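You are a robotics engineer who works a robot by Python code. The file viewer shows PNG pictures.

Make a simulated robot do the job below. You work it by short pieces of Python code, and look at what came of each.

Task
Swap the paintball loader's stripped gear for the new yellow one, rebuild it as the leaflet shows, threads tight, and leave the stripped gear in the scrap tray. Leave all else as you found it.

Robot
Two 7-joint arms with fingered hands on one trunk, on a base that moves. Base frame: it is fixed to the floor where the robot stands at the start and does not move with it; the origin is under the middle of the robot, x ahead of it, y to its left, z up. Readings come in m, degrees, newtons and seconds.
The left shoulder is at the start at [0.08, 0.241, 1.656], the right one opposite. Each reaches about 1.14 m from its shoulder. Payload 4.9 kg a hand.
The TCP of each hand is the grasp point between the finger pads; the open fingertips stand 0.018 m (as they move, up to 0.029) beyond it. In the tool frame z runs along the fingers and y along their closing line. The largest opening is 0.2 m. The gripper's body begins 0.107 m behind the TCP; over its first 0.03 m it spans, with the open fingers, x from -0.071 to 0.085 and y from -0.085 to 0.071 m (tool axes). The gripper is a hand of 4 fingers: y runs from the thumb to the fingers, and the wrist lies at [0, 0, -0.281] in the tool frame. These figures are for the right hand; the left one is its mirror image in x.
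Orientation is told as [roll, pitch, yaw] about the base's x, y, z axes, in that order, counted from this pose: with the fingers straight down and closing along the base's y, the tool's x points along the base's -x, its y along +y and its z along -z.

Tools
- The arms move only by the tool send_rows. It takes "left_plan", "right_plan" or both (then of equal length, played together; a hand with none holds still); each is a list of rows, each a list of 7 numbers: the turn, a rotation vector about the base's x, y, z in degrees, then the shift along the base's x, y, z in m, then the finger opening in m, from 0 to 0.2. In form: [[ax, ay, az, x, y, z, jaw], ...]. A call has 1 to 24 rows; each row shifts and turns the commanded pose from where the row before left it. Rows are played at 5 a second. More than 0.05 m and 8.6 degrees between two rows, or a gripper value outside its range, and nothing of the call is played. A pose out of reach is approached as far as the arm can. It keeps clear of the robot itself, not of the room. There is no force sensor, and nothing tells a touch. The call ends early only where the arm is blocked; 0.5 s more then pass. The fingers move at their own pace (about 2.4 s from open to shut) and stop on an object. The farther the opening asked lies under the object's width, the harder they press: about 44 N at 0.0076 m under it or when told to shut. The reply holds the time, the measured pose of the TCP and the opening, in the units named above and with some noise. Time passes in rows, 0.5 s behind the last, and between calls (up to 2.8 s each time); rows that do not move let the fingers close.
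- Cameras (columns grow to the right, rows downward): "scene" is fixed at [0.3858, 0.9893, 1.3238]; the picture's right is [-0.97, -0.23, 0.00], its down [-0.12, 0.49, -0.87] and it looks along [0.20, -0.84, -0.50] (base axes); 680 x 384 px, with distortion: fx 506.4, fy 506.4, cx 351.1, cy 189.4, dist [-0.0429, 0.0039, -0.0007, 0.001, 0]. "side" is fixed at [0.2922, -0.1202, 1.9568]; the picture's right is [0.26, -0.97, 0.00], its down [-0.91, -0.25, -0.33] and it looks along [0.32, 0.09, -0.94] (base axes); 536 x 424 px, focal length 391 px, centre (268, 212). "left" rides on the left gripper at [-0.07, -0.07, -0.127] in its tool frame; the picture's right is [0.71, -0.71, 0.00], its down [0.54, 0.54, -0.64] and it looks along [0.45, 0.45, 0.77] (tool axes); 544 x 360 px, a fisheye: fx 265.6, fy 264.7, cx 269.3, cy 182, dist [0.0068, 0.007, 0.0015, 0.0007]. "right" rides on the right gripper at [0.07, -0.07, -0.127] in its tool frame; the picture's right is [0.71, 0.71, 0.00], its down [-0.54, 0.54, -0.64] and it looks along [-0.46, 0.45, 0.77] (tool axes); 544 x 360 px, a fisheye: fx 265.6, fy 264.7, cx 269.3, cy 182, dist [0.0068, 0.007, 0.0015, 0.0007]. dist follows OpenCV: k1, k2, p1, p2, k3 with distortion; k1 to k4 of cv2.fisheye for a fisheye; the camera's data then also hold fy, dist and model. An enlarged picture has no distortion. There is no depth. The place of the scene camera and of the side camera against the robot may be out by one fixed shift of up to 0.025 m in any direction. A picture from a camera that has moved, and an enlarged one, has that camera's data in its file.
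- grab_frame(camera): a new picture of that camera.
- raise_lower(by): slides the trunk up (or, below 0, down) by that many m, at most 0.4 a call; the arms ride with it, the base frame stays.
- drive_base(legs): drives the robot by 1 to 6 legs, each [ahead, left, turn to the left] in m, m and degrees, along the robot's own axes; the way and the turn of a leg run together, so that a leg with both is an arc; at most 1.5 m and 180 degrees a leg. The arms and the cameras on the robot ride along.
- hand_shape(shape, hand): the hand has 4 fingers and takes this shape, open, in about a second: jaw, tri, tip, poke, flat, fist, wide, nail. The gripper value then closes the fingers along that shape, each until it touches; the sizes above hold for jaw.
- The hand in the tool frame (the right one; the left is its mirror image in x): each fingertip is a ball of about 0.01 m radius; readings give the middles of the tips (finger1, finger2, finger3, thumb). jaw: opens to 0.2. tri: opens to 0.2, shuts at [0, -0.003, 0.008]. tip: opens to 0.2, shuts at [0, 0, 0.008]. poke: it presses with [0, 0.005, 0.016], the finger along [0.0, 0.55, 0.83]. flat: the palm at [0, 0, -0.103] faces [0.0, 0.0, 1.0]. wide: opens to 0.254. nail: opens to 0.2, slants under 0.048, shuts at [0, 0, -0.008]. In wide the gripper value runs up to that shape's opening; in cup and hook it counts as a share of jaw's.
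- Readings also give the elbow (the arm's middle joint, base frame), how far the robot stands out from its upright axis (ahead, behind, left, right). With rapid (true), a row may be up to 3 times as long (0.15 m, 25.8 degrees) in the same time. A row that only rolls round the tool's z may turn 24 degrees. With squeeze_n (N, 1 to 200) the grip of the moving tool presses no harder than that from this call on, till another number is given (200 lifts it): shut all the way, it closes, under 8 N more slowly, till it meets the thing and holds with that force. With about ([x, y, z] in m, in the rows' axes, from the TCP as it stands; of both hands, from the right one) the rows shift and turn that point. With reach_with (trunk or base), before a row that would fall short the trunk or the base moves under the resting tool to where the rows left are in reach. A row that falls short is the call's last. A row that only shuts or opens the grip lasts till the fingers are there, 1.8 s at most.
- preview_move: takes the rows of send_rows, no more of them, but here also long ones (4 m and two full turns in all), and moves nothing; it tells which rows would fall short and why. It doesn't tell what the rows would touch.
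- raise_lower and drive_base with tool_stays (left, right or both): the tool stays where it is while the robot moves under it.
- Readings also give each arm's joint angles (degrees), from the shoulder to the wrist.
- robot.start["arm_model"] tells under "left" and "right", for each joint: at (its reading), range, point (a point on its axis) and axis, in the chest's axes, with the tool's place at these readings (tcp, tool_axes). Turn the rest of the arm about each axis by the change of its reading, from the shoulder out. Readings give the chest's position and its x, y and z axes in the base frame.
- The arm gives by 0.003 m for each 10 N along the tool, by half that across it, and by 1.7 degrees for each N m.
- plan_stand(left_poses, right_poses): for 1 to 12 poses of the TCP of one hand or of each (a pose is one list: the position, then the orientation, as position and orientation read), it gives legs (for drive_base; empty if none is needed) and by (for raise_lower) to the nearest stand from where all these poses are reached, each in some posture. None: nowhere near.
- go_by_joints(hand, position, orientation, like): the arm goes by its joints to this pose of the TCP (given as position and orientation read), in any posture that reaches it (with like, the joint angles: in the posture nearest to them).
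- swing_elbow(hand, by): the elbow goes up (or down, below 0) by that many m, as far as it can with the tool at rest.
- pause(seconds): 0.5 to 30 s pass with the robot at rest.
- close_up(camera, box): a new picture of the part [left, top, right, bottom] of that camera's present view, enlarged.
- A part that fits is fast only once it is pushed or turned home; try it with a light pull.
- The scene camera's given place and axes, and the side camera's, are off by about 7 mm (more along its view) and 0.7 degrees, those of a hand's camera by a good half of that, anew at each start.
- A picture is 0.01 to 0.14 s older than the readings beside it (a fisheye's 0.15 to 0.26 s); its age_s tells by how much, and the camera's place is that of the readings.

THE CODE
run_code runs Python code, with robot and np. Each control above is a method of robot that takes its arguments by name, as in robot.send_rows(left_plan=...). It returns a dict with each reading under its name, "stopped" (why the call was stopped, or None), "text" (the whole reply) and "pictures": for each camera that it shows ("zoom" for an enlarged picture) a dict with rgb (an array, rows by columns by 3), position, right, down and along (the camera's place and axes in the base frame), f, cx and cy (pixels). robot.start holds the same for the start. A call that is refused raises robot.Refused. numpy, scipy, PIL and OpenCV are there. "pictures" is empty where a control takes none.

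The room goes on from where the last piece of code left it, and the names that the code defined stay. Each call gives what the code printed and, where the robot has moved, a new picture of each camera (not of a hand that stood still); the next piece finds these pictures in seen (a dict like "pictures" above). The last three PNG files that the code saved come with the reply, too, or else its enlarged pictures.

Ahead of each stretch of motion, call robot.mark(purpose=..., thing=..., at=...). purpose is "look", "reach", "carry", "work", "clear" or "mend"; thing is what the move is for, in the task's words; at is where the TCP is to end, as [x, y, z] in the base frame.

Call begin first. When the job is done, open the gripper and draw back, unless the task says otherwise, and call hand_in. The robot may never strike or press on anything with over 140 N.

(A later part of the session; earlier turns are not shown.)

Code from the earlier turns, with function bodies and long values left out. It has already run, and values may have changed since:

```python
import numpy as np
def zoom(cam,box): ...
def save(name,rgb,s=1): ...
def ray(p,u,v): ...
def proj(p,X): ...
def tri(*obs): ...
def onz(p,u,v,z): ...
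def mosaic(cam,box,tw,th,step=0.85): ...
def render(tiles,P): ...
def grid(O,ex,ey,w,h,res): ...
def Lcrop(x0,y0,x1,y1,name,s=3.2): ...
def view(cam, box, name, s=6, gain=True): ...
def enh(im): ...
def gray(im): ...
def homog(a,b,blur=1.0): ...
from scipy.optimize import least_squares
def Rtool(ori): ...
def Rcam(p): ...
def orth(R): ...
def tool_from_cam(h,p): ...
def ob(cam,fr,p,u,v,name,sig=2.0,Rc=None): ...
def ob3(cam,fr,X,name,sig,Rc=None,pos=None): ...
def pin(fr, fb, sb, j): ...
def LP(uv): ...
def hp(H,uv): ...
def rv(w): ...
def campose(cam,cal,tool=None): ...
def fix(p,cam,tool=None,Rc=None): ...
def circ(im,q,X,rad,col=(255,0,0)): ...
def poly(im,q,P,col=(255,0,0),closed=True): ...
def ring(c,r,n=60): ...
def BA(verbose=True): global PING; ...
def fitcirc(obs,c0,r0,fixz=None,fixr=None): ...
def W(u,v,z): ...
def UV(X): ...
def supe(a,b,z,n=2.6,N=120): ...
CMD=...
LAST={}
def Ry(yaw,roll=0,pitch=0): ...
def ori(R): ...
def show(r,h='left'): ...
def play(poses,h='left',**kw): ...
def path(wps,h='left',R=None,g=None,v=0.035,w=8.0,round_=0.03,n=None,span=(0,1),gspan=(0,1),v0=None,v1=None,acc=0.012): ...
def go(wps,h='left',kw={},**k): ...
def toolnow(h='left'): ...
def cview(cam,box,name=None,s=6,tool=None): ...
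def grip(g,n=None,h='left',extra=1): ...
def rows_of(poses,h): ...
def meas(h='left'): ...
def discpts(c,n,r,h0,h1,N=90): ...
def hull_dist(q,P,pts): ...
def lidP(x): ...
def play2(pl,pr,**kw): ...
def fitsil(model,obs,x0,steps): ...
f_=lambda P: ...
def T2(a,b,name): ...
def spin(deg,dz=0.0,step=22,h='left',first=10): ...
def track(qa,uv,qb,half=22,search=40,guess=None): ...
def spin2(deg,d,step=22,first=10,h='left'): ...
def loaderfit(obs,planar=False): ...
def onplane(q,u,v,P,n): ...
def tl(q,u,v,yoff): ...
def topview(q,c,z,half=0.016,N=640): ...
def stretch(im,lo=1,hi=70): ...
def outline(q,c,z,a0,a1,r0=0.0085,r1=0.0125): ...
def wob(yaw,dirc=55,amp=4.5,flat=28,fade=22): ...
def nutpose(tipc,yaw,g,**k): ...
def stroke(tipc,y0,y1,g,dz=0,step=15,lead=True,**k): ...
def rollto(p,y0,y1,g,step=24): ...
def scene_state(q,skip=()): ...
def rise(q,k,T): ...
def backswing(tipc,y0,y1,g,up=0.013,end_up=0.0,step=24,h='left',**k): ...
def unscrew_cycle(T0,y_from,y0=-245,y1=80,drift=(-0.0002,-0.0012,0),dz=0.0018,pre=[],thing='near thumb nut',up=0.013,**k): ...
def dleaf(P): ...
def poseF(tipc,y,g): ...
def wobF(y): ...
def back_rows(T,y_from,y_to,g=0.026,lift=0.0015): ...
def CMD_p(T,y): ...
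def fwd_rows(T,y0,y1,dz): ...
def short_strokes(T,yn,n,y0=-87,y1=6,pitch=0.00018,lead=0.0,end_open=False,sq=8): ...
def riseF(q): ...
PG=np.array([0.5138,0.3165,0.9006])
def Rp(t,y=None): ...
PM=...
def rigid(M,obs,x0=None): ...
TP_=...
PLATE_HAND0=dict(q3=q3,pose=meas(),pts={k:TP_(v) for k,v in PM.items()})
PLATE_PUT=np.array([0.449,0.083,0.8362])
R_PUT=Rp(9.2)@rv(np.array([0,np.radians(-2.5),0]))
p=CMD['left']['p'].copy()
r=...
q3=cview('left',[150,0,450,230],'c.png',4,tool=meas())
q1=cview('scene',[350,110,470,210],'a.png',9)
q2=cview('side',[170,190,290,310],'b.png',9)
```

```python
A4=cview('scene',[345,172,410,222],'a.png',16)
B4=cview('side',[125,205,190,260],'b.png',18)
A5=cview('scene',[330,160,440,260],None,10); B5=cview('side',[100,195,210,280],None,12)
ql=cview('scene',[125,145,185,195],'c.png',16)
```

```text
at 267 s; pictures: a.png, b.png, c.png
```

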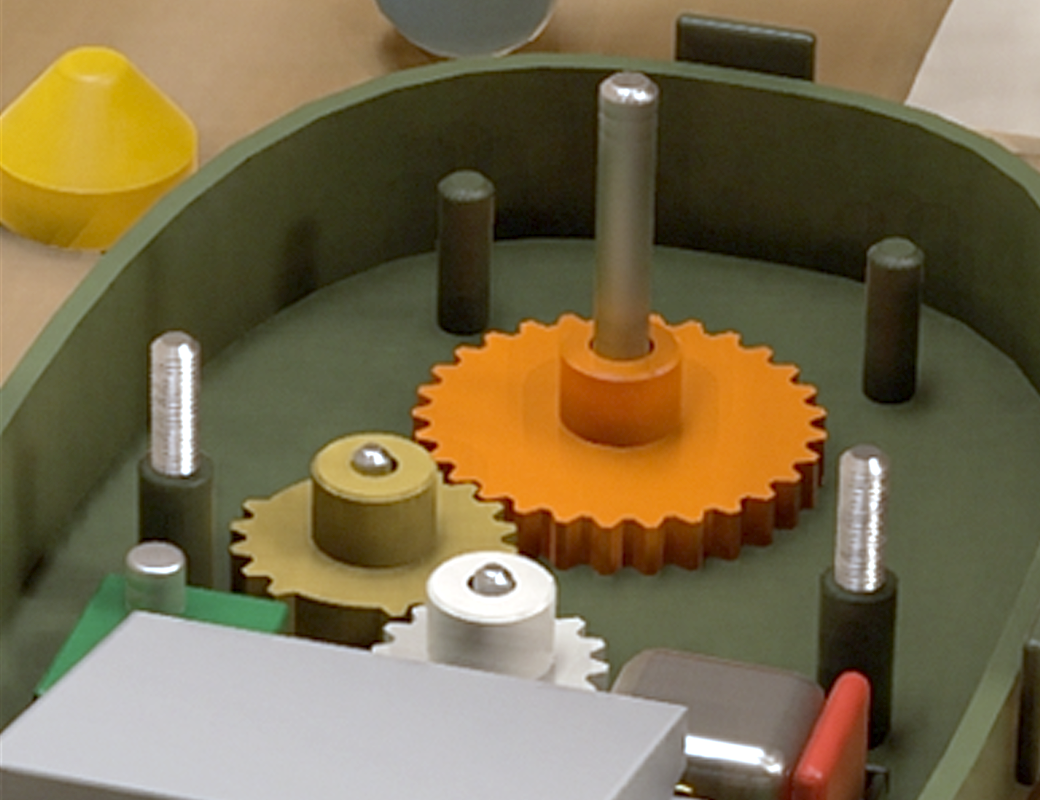

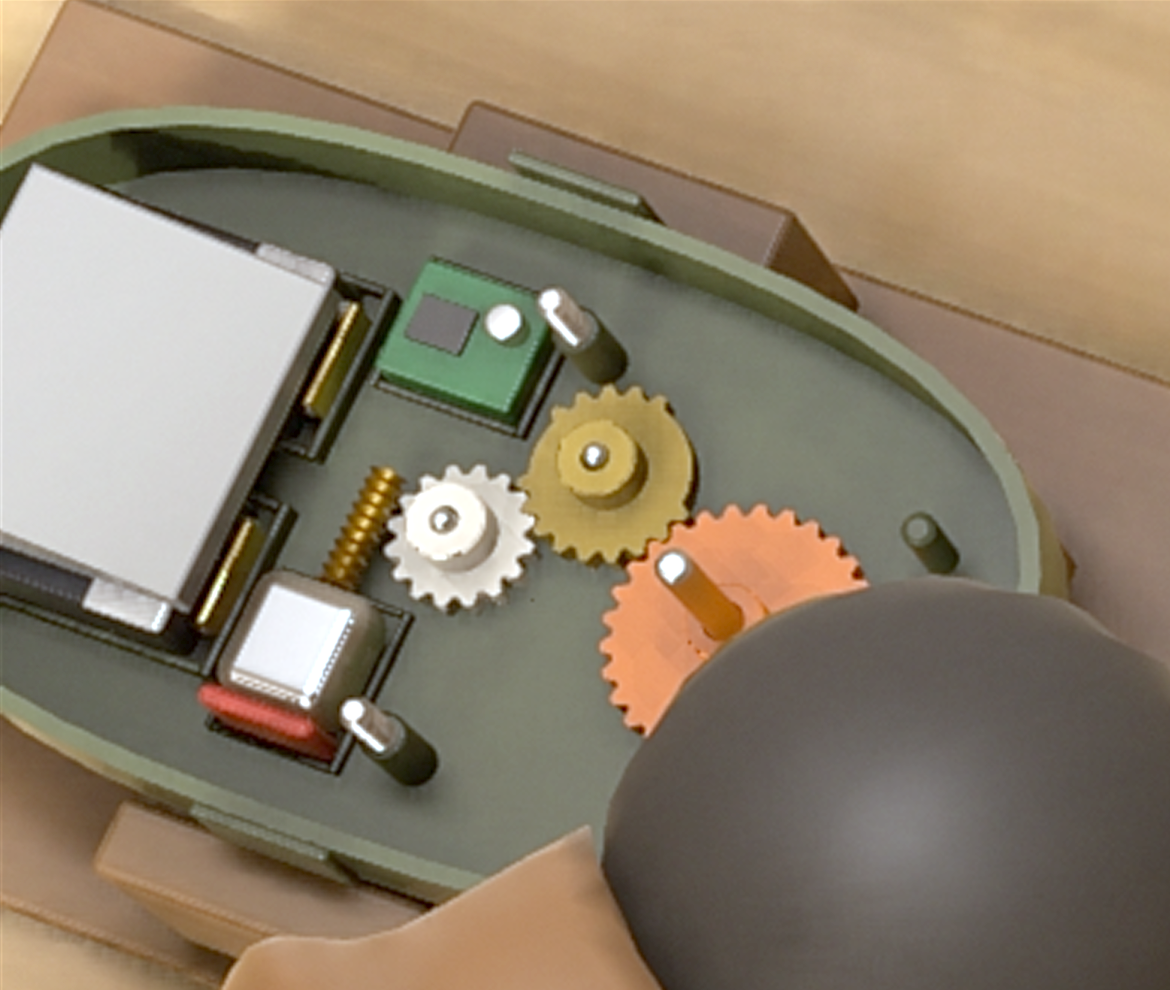

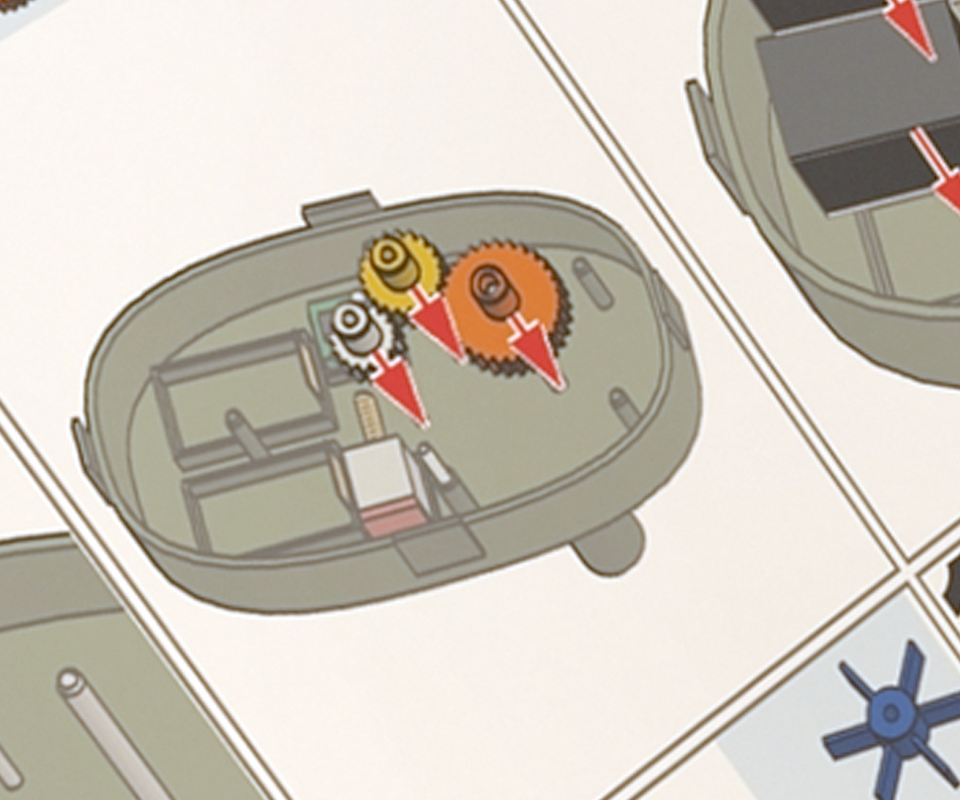

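```python
IN={}
for k,a,b in (('pinY',(372,456),(594,455)),('hubY',(374,466),(597,458)),('hubW',(491,586),(447,520)),('pinW',(492,575),(444,520)),('shaft',(629,85),(674,566)),('studF',(176,342),(551,301)),('studN',(864,457),(354,712)),('cap',(156,557),(504,321)),('post1',(466,183),(918,527)),('boardFN',(287,604),(512,416))):
    X,e=tri((A4,*a),(B4,*b)); IN[k]=X; d=X-IN['pinY']; print(k,X.round(4),e,'r',round(float(np.hypot(d[0],d[1])),4),'ang',round(float(np.degrees(np.arctan2(d[1],d[0])))))
print(fitcirc([(A4,[(311,466),(437,468),(374,433),(374,502)]),(B4,[(558,458),(636,458),(597,419),(597,497)])],IN['hubY'],0.006))
print('disc',fitcirc([(A4,[(230,548),(517,530),(395,615),(250,572),(247,502)]),(B4,[(612,385),(660,396),(597,566),(519,486),(556,408)])],IN['hubY']-[0,0,0.009],0.0145))
print('orange',fitcirc([(A4,[(413,416),(827,434),(608,526),(570,314),(770,496),(456,478)]),(B4,[(600,648),(765,504),(865,578),(628,565),(640,730)])],[0.5165,0.2469,0.877],0.022))
print('white',fitcirc([(B4,[(385,545),(535,520),(481,466),(452,609),(422,476),(520,574)]),(A4,[(607,667),(372,652)])],IN['hubW']-[0,0,0.009],0.0125))
print('orange hub',fitcirc([(A4,[(560,352),(682,354),(621,384)])],[0.5165,0.2469,0.886],0.0065,fixr=0.0065))
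```

```text
pinY [0.5368 0.2764 0.8842] [0.0, 0.0] r 0.0 ang 0
hubY [0.5367 0.2763 0.8829] [0.0, 0.0] r 0.0002 ang -125
hubW [0.5206 0.296  0.8827] [0.0001, 0.0001] r 0.0254 ang 130
pinW [0.5204 0.296  0.884 ] [0.0, 0.0] r 0.0256 ang 130
shaft [0.5162 0.2469 0.9146] [0.0, 0.0] r 0.036 ang -125
studF [0.5555 0.286  0.9009] [0.0001, 0.0001] r 0.021 ang 27
studN [0.4838 0.292  0.9006] [0.0, 0.0] r 0.0552 ang 164
cap [0.5546 0.2989 0.8831] [0.0001, 0.0001] r 0.0287 ang 52
post1 [0.5382 0.2212 0.8861] [0.0002, 0.0002] r 0.0552 ang -89
boardFN [0.5416 0.2945 0.8765] [0.0003, 0.0003] r 0.0187 ang 75
(array([0.5367, 0.2763, 0.8828, 0.0065]), 0.00013)
disc (array([0.5365, 0.2762, 0.8742, 0.0151]), 0.00018)
orange (array([0.5163, 0.2469, 0.8745, 0.022 ]), 0.00027)
white (array([0.5206, 0.2968, 0.873 , 0.0122]), 0.00012)
orange hub (array([0.517 , 0.2418, 0.8792, 0.0065]), 0.0)
at 267 s; pictures: none, as the robot has not moved
```

```python
robot.mark(purpose='clear',thing='floor plate',at=[0.46,0.11,0.95])
p=CMD['left']['p'].copy(); R=CMD['left']['R']
r=play([(p,R,0.02)],'left')
r=go([p+[0,0,0.06],[0.46,0.11,0.955]],R=Ry(-7),v=0.04,v0=0.005,v1=0.012,span=(0.3,1))
r=robot.hand_shape(shape='tip',hand='left'); LAST.update(r); CMD['left']['g']=0.2
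GP=np.array([0.5367,0.2763,0.8828])
robot.mark(purpose='reach',thing='stripped gear',at=[0.5367,0.2763,0.894])
r=go([[0.53,0.255,0.96],[GP[0]+0.0003,GP[1]-0.003,0.942]],g=0.016,v=0.022,gspan=(0,0.05),n=12); print(r['left_fingertips'])
q3=cview('left',[190,60,360,220],'c.png',6,tool=meas())
q2=cview('side',[170,190,290,310],'b.png',9)
```

```text
t 268.6 stop None pos [0.4494, 0.0863, 0.8323] ori [-9.5, -2.2, -4.2] open 0.0191 | cmd [0.449  0.083  0.8362] [-9.2 -2.5 -4.1] d(mm) [ 0.4  3.3 -3.9]
t 270.3 stop None pos [0.459, 0.1135, 0.9509] ori [-0.4, 0.4, -6.8] open 0.0191 | cmd [0.46  0.11  0.955] [ 0.  0. -7.] d(mm) [-1.   3.5 -4.1]
t 274.3 stop None pos [0.5382, 0.2771, 0.9381] ori [-0.3, 0.4, -6.8] open 0.0191 | cmd [0.537  0.2733 0.942 ] [ 0.  0. -7.] d(mm) [ 1.2  3.8 -3.9]
[[-0.1459, 0.0001, -0.0127], [0.0005, 0.0185, 0.009], [0.1427, 0.0005, -0.01], [-0.0001, -0.0215, 0.0084]]
at 274 s; pictures: scene, left, side, c.png, b.png
```

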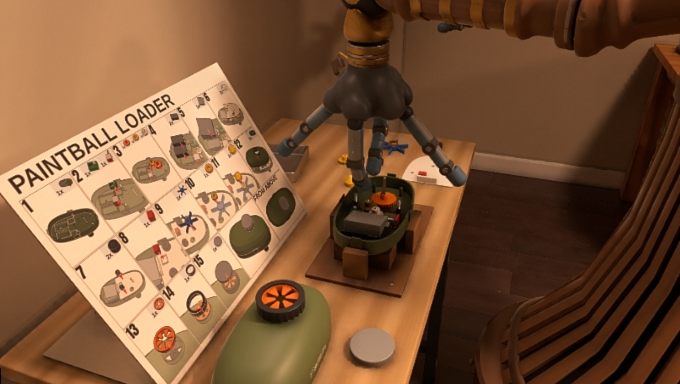

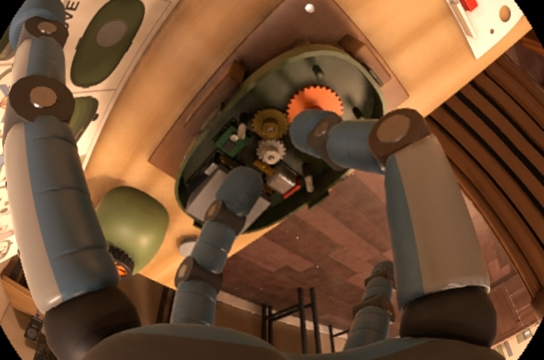

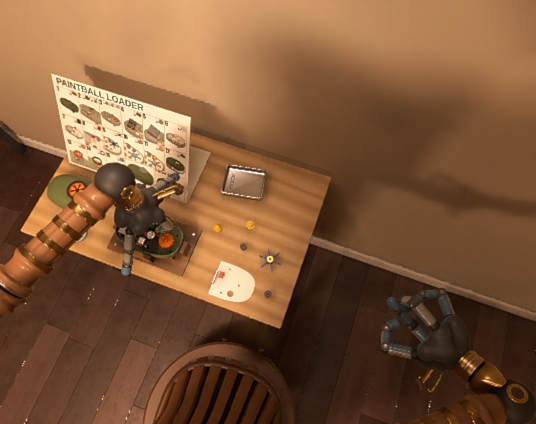

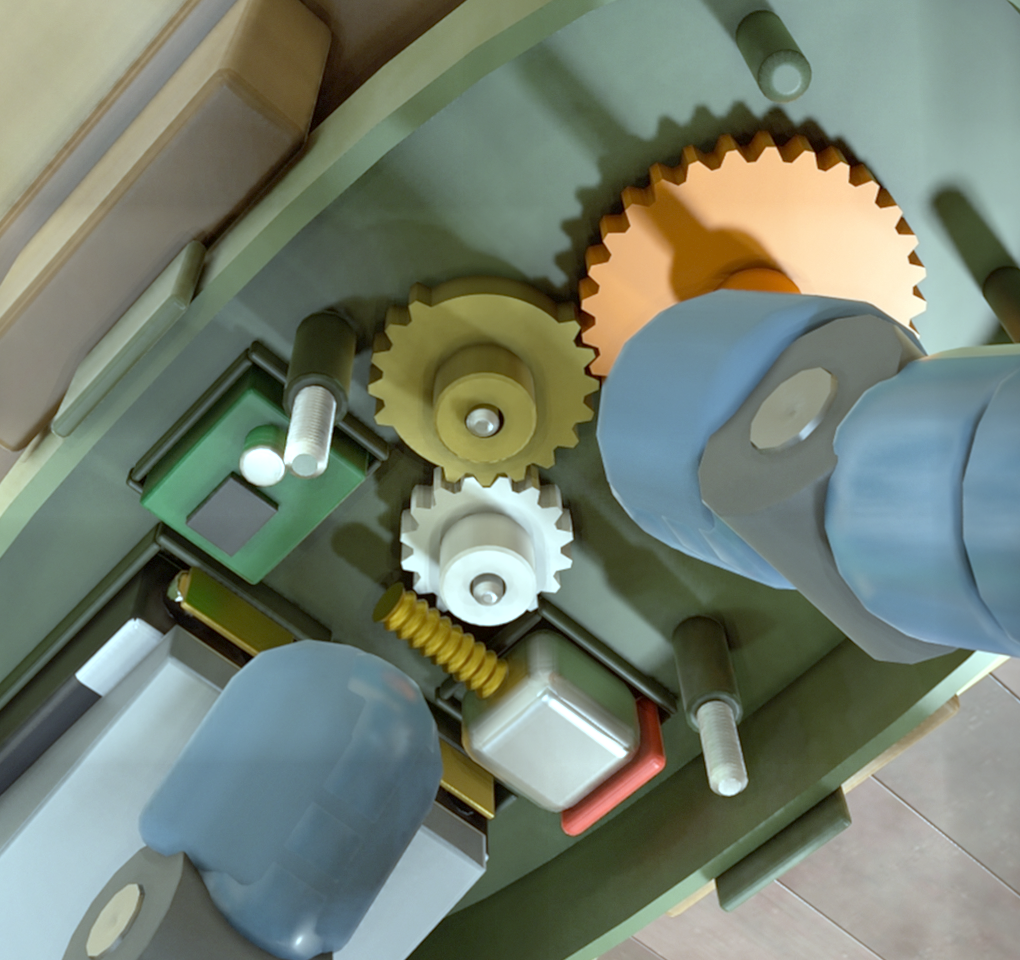

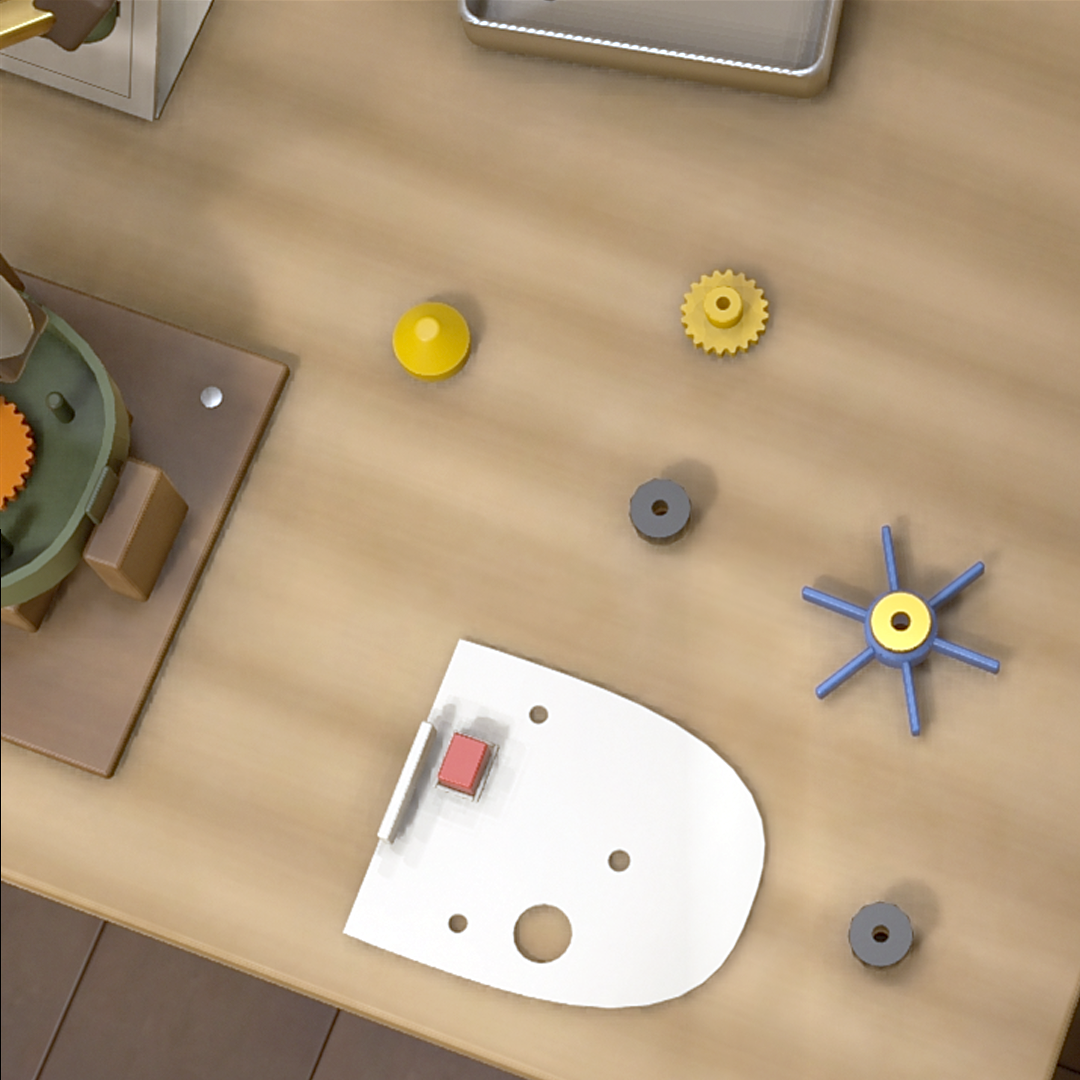

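```python
PLATE_SIDE=q2
QG=cview('left',[240,85,310,170],'a.png',12,tool=meas()); POSE_G=meas()
print('hub',onz(q3,485,418,0.8828),'pin',onz(q3,482,423,0.8842),tri((q3,485,418),(A4,374,466)), 'white',onz(q3,488,586,0.8828),'studF',onz(q3,307,463,0.9009),meas()[0])
```

```text
hub [0.5362 0.2779 0.8828] pin [0.5365 0.2781 0.8842] (array([0.5364, 0.2775, 0.8836]), [0.0, 0.0]) white [0.5199 0.2979 0.8828] studF [0.555  0.2874 0.9009] [0.5382 0.2771 0.9381]
at 274 s; pictures: a.png
```

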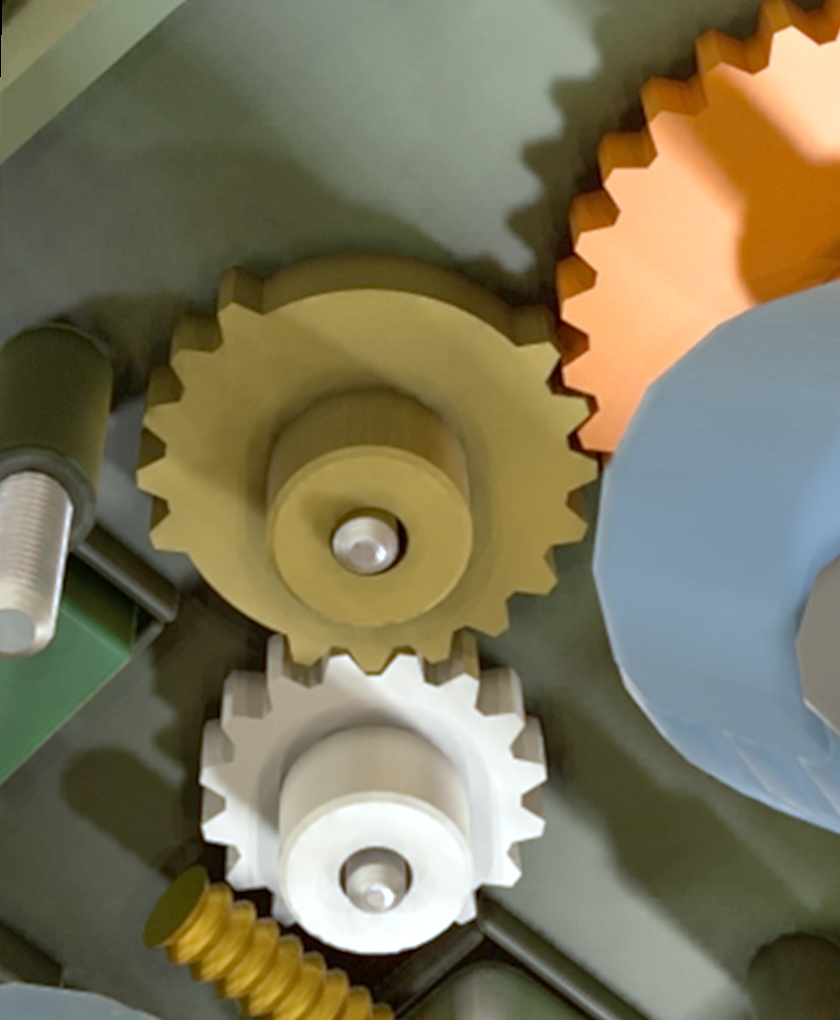

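```python
def phase(q,pts,z,c=None,N=None):
    P=np.array([onz(q,u,v,z) for u,v in pts])
    s=least_squares(lambda x:np.hypot(P[:,0]-x[0],P[:,1]-x[1])-x[2],[P[:,0].mean(),P[:,1].mean(),0.015]); c=s.x
    a=np.degrees(np.arctan2(P[:,1]-c[1],P[:,0]-c[0]))
    best=max(range(14,40) if N is None else [N],key=lambda n:abs(np.exp(1j*np.radians(a)*n).mean())); m=np.exp(1j*np.radians(a)*best).mean()
    print('centre',c.round(4),'N',best,'fit',round(abs(m),2),'phase',round(np.degrees(np.angle(m))/best,2),'angles',np.sort(a).round(1))
    return np.degrees(np.angle(m))/best
PH_OLD=phase(QG,[(220,313),(172,357),(146,415),(137,478),(155,545),(300,662),(372,672),(440,660),(500,632),(550,589),(585,531),(597,465),(587,402),(556,345)],0.8750)
print(fitcirc([(QG,[(273,535),(472,535),(372,447),(372,624),(302,472),(442,472),(302,598),(442,598)])],[0.5364,0.2775,0.8828],0.0065,fixz=0.8832))
print('hole',fitcirc([(QG,[(332,540),(408,540),(370,507),(370,574)])],[0.5364,0.2775,0.8828],0.0025,fixz=0.8832))
```

```text
centre [0.5364 0.2776 0.015 ] N 20 fit 0.96 phase 3.58 angles [-177.6 -158.7 -139.7 -121.8 -104.2  -12.7    4.1   21.3   39.2   58.7  110.5  129.3  147.1  164.5]
(array([0.5362, 0.2776, 0.8832, 0.0063]), 4e-05)
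hole (array([0.5361, 0.278 , 0.8832, 0.0024]), 1e-05)
at 274 s; pictures: none, as the robot has not moved
```

```python
GC=np.array([0.5352,0.2738,0.8985])
r=go([[GC[0],GC[1],0.93],GC],v=0.012,v1=0.002,acc=0.005,round_=0.005); print(r['left_fingertips'])
q3=cview('left',[215,100,335,210],'c.png',8,tool=meas())
q1=cview('scene',[340,160,410,222],'a.png',14)
```

```text
t 275.8 stop None pos [0.5358, 0.2769, 0.8951] ori [-0.4, 0.4, -6.8] open 0.0167 | cmd [0.5352 0.2738 0.8985] [ 0.  0. -7.] d(mm) [ 0.6  3.1 -3.4]
[[-0.1459, 0.0001, -0.0127], [-0.0004, 0.0168, 0.0076], [0.1427, 0.0005, -0.01], [0.0004, -0.0169, 0.0079]]
at 276 s; pictures: scene, left, side, c.png, a.png
```

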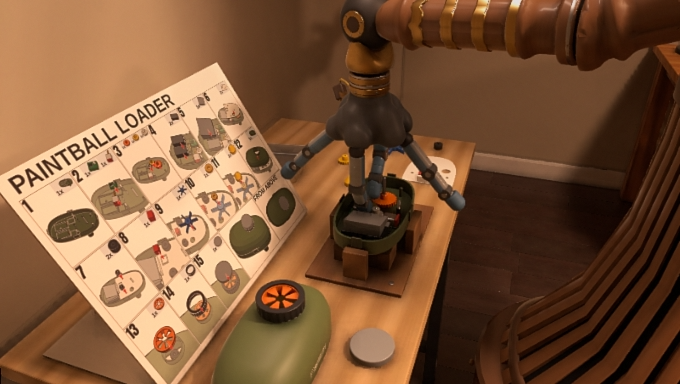

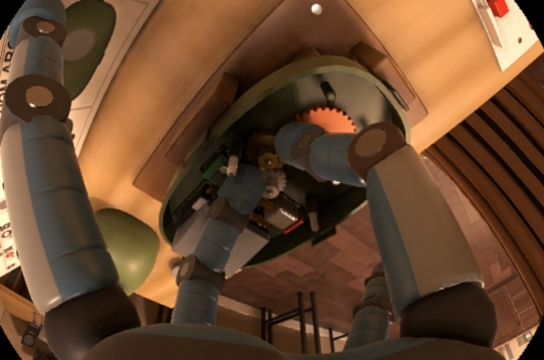

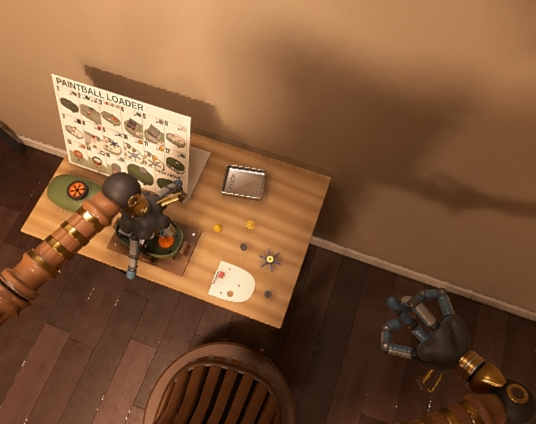

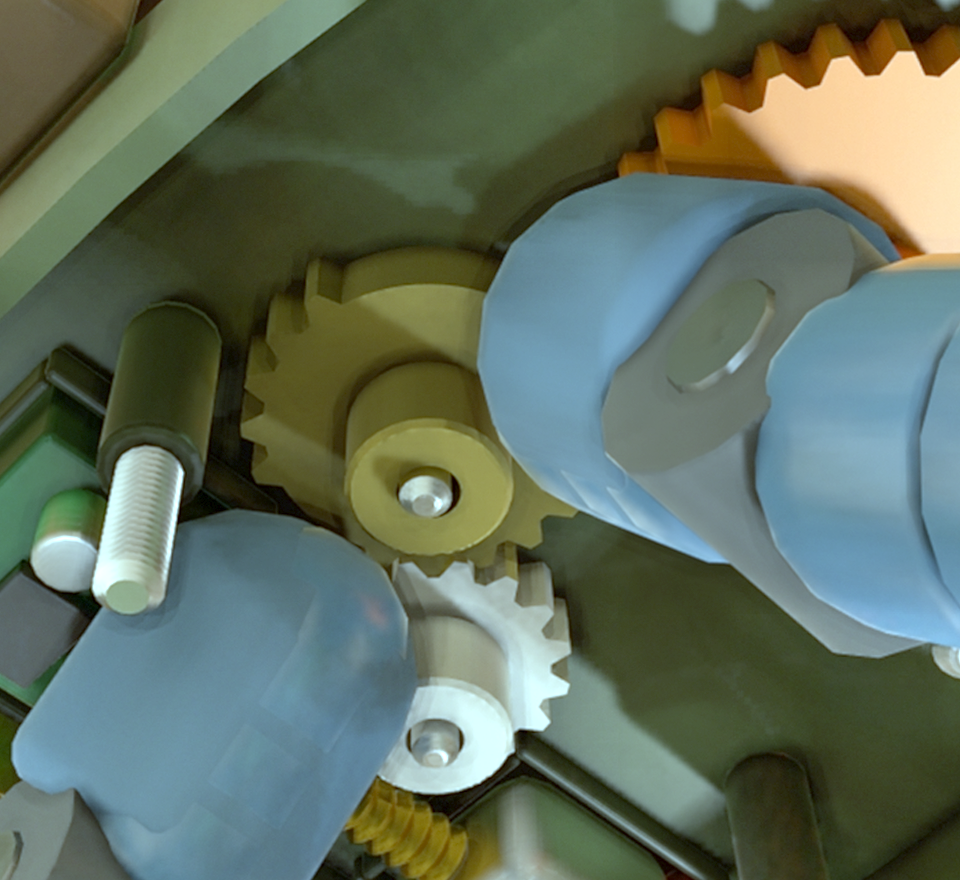

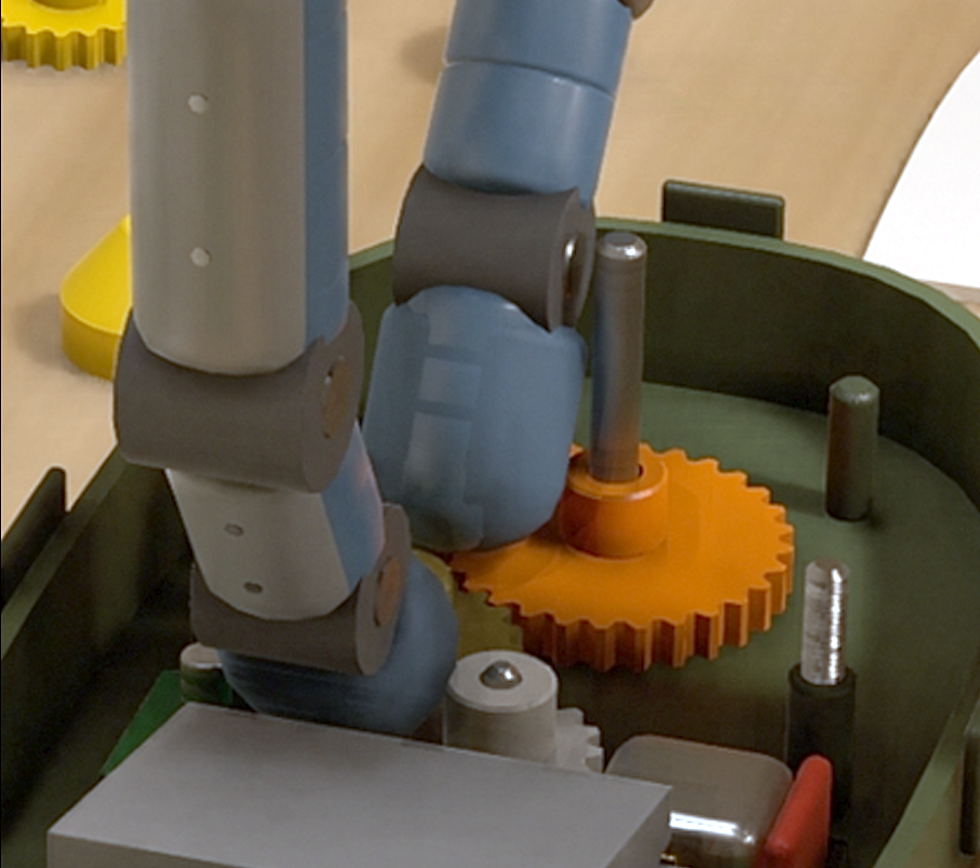

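```python
H=onz(q3,431,486,0.8828); print('hub-TCP mm',((H-meas()[0])*1000).round(1), tri((q3,431,486),(A4,374,466)))
d=H-meas()[0]
GC2=GC+[d[0]*0.8,d[1]*0.8,-0.002]
r=play([(GC+[d[0]*0.4,d[1]*0.4,-0.001],Ry(-7),0.012),(GC2,Ry(-7),0.012),(GC2,Ry(-7),0.0),(GC2,Ry(-7),0.0)],'left',squeeze_n=8); print(r['left_fingertips'])
q3=cview('left',[215,100,335,210],'c.png',8,tool=meas())
q1=cview('scene',[340,160,410,222],'a.png',14)
```

```text
hub-TCP mm [  0.5   0.4 -12.3] (array([0.5365, 0.277 , 0.8833]), [0.0, 0.0])
t 278.2 stop None pos [0.5359, 0.2762, 0.8925] ori [-0.4, 0.4, -6.8] open 0.014 | cmd [0.5356 0.2741 0.8965] [ 0.  0. -7.] d(mm) [ 0.3  2.1 -4. ]
[[-0.1332, 0.0004, -0.0012], [-0.0002, 0.0132, 0.0061], [0.1342, 0.0001, -0.0031], [0.0011, -0.014, 0.0059]]
at 278 s; pictures: scene, side, c.png, a.png
```

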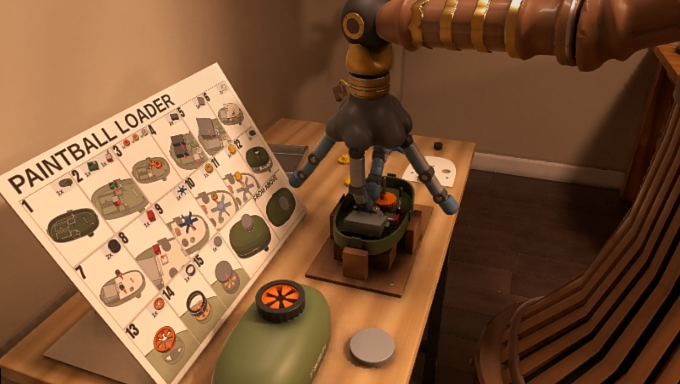

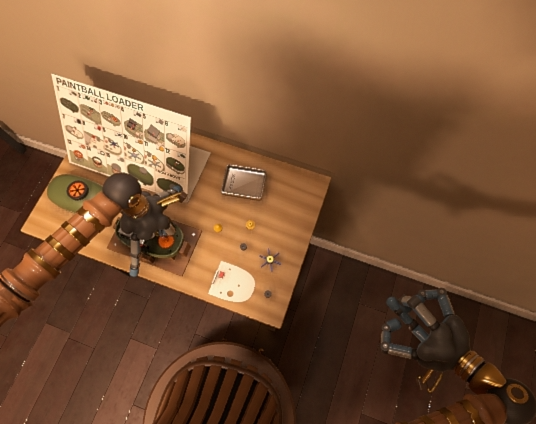

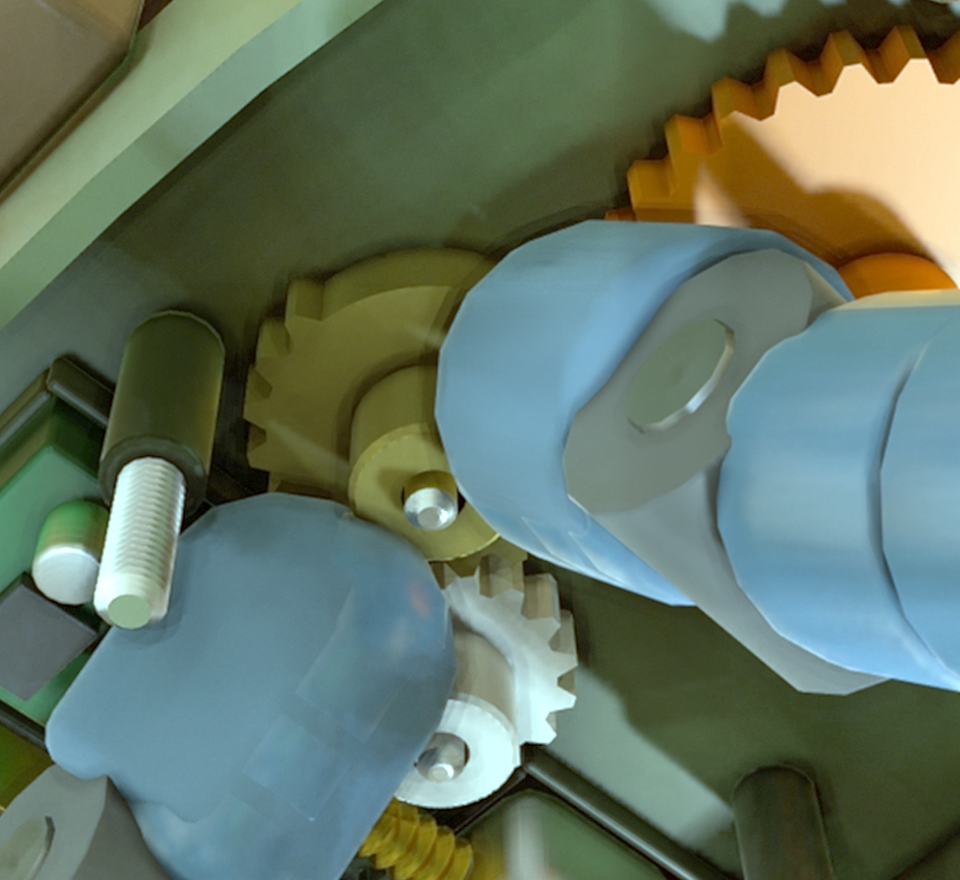

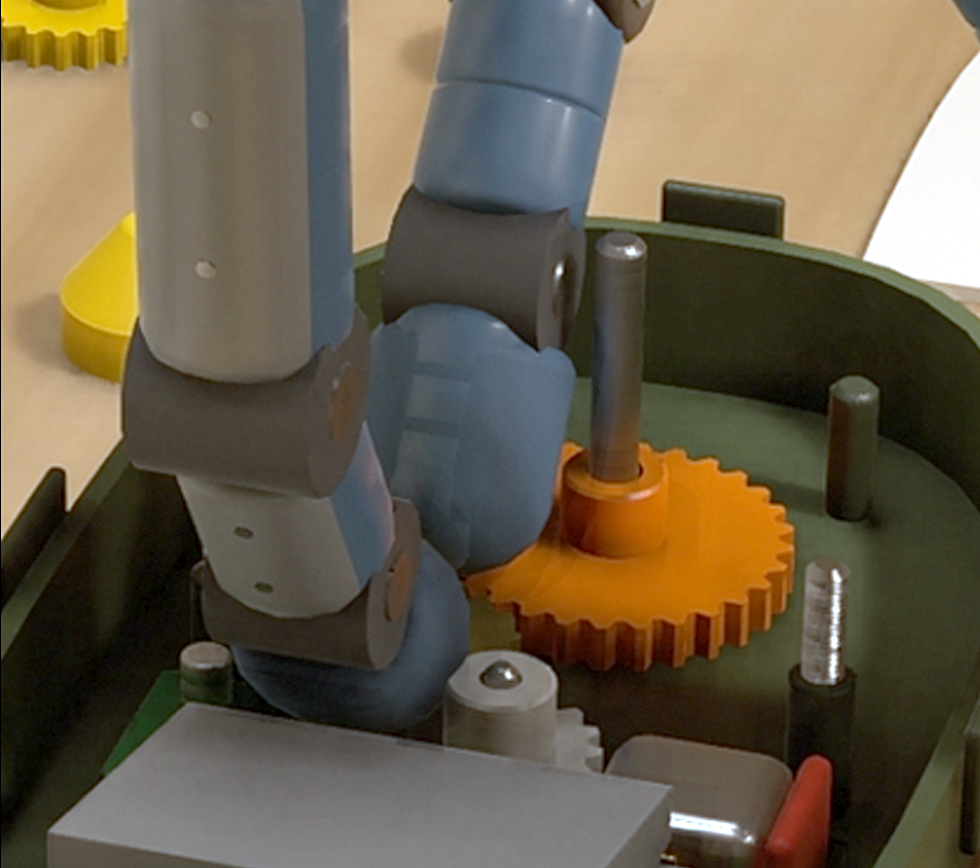

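```python
robot.mark(purpose='carry',thing='stripped gear',at=[0.755,0.085,0.85])
r=play([(GC2+[0,0.0003,z],Ry(-7),0.0) for z in (0.001,0.003,0.005,0.007)],'left'); print(r['left_fingertips'])
q3=cview('left',[215,100,335,210],'c.png',8,tool=meas())
q1=cview('scene',[340,160,410,222],'a.png',14)
```

```text
t 279.5 stop None pos [0.5375, 0.2768, 0.8997] ori [-0.4, 0.3, -6.8] open 0.01 | cmd [0.5356 0.2744 0.9035] [ 0.  0. -7.] d(mm) [ 1.9  2.4 -3.8]
[[-0.1351, 0.0004, -0.0037], [0.0001, 0.0109, 0.0058], [0.1359, -0.0003, -0.0049], [0.0008, -0.0131, 0.0066]]
at 280 s; pictures: scene, left, side, c.png, a.png
```

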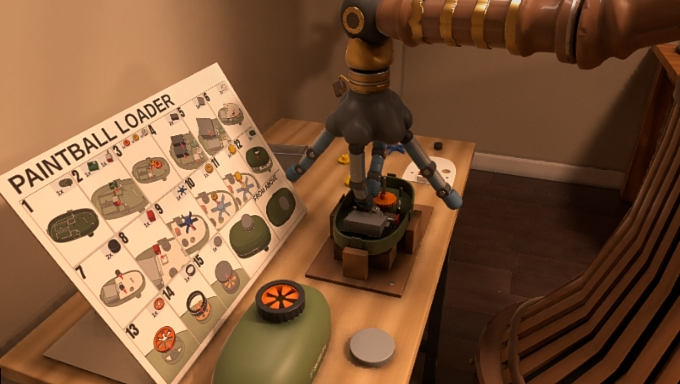

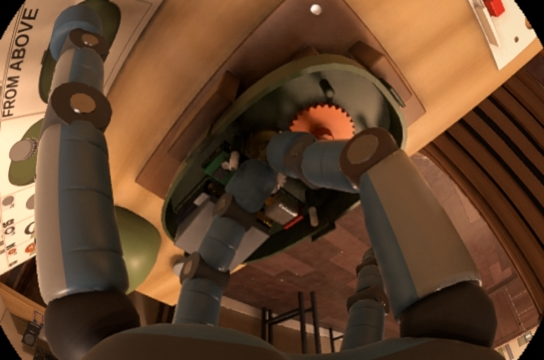

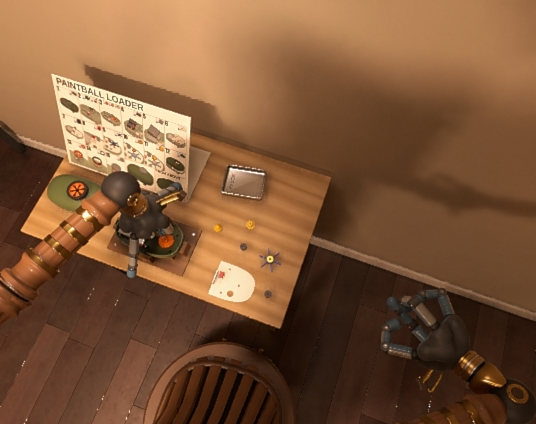

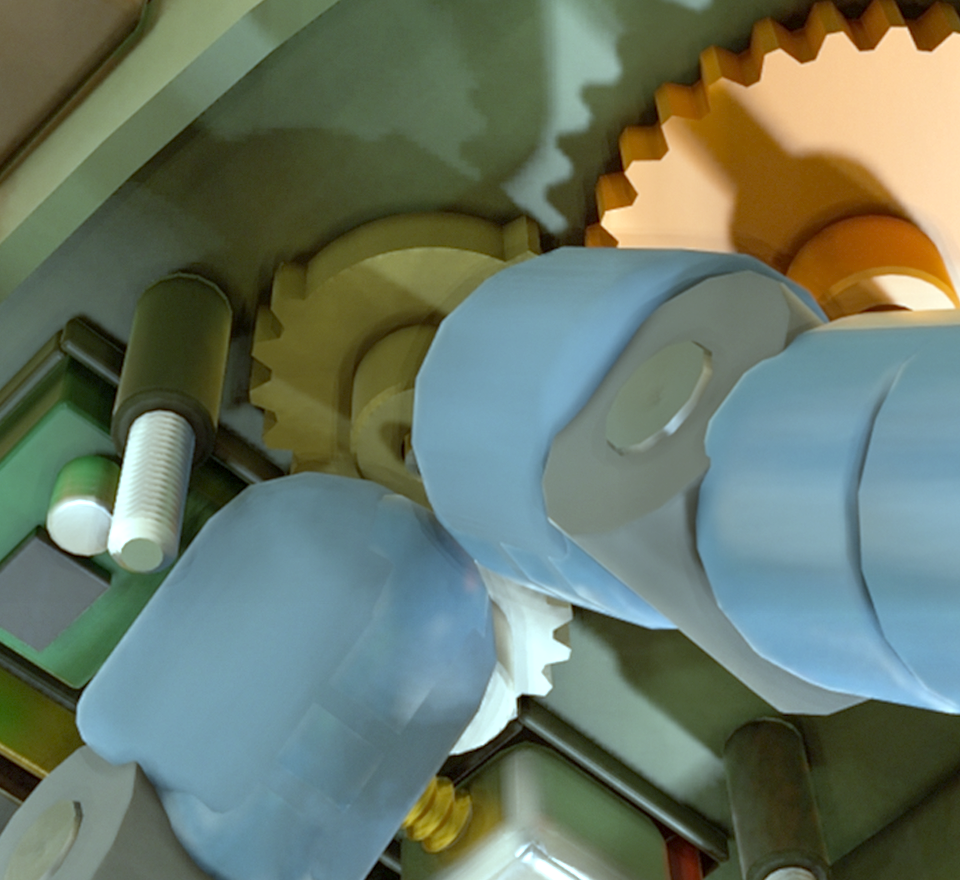

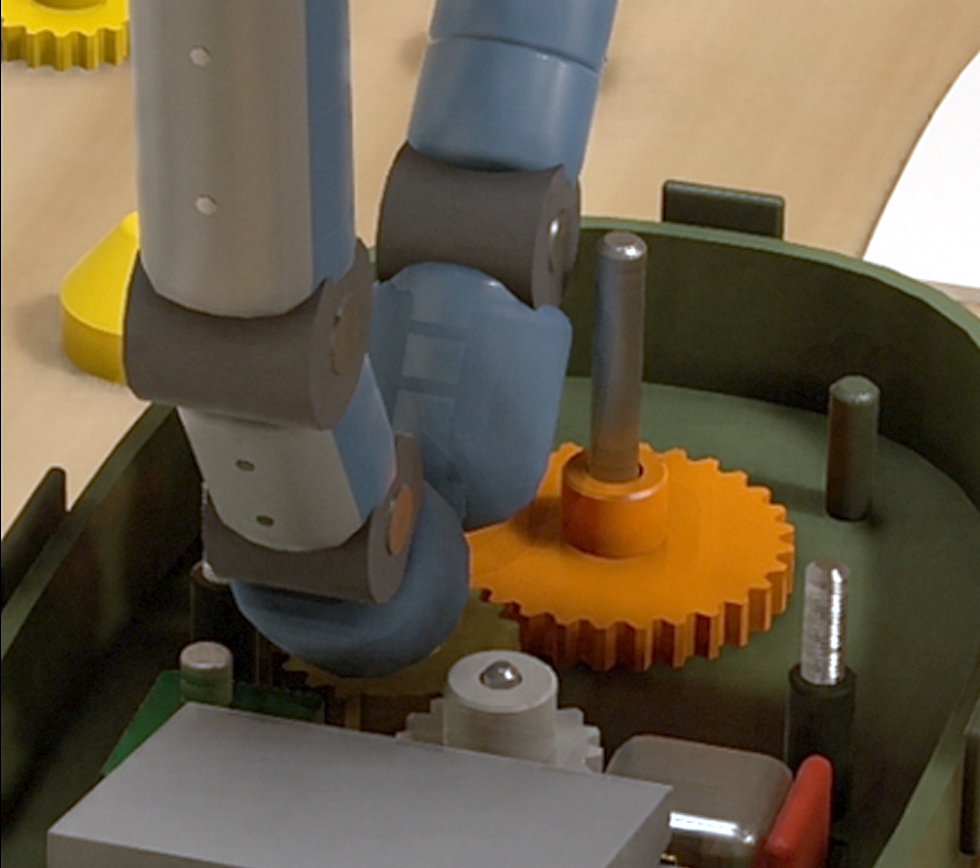

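```python
def onx(q,pose,u,v,x):
    o,d=ray(q,u,v); p,R=pose; o=R.T@(o-p); d=R.T@d; return o+d*(x-o[0])/d[0]
qn,pn=PLATE_HAND0['q3'],PLATE_HAND0['pose']
for x in (-0.0105,-0.012):
    print(x,'nail thumb distal',onx(qn,pn,625,570,x).round(4),'mid',onx(qn,pn,912,548,x-0.001).round(4),'f2 distal',onx(qn,pn,237,888,x).round(4))
    print(x,'tip thumb distal',onx(q3,meas(),660,397,x).round(4),'f2',onx(q3,meas(),52,842,x).round(4))
qq=cview('left',[150,60,450,330],'b.png',4,tool=meas())
print([ (k,type(v)) for k,v in robot.start.items()][:60])
```

```text
-0.0105 nail thumb distal [-0.0105 -0.0337 -0.0169] mid [-0.0115 -0.0617 -0.0474] f2 distal [-0.0105  0.0343 -0.0161]
-0.0105 tip thumb distal [-0.0105 -0.0284 -0.0174] f2 [-0.0105  0.0281 -0.0131]
-0.012 nail thumb distal [-0.012  -0.0346 -0.0196] mid [-0.013  -0.0619 -0.0494] f2 distal [-0.012   0.0316 -0.0188]
-0.012 tip thumb distal [-0.012  -0.0295 -0.0201] f2 [-0.012   0.0256 -0.016 ]
[('stopped', <class 'NoneType'>), ('text', <class 'str'>), ('time_s', <class 'float'>), ('left_position', <class 'list'>), ('left_orientation', <class 'list'>), ('left_opening', <class 'float'>), ('left_shape', <class 'str'>), ('left_fingertips', <class 'list'>), ('left_joint angles', <class 'list'>), ('left_elbow', <class 'list'>), ('right_position', <class 'list'>), ('right_orientation', <class 'list'>), ('right_opening', <class 'float'>), ('right_shape', <class 'str'>), ('right_fingertips', <class 'list'>), ('right_joint angles', <class 'list'>), ('right_elbow', <class 'list'>), ('trunk travel left (down, up)', <class 'list'>), ('robot x, y, heading', <class 'list'>), ('stands out', <class 'list'>), ('chest position', <class 'list'>), ('chest axes', <class 'list'>), ('pictures', <class 'dict'>), ('arm_model', <class 'dict'>)]
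at 280 s; pictures: b.png
```

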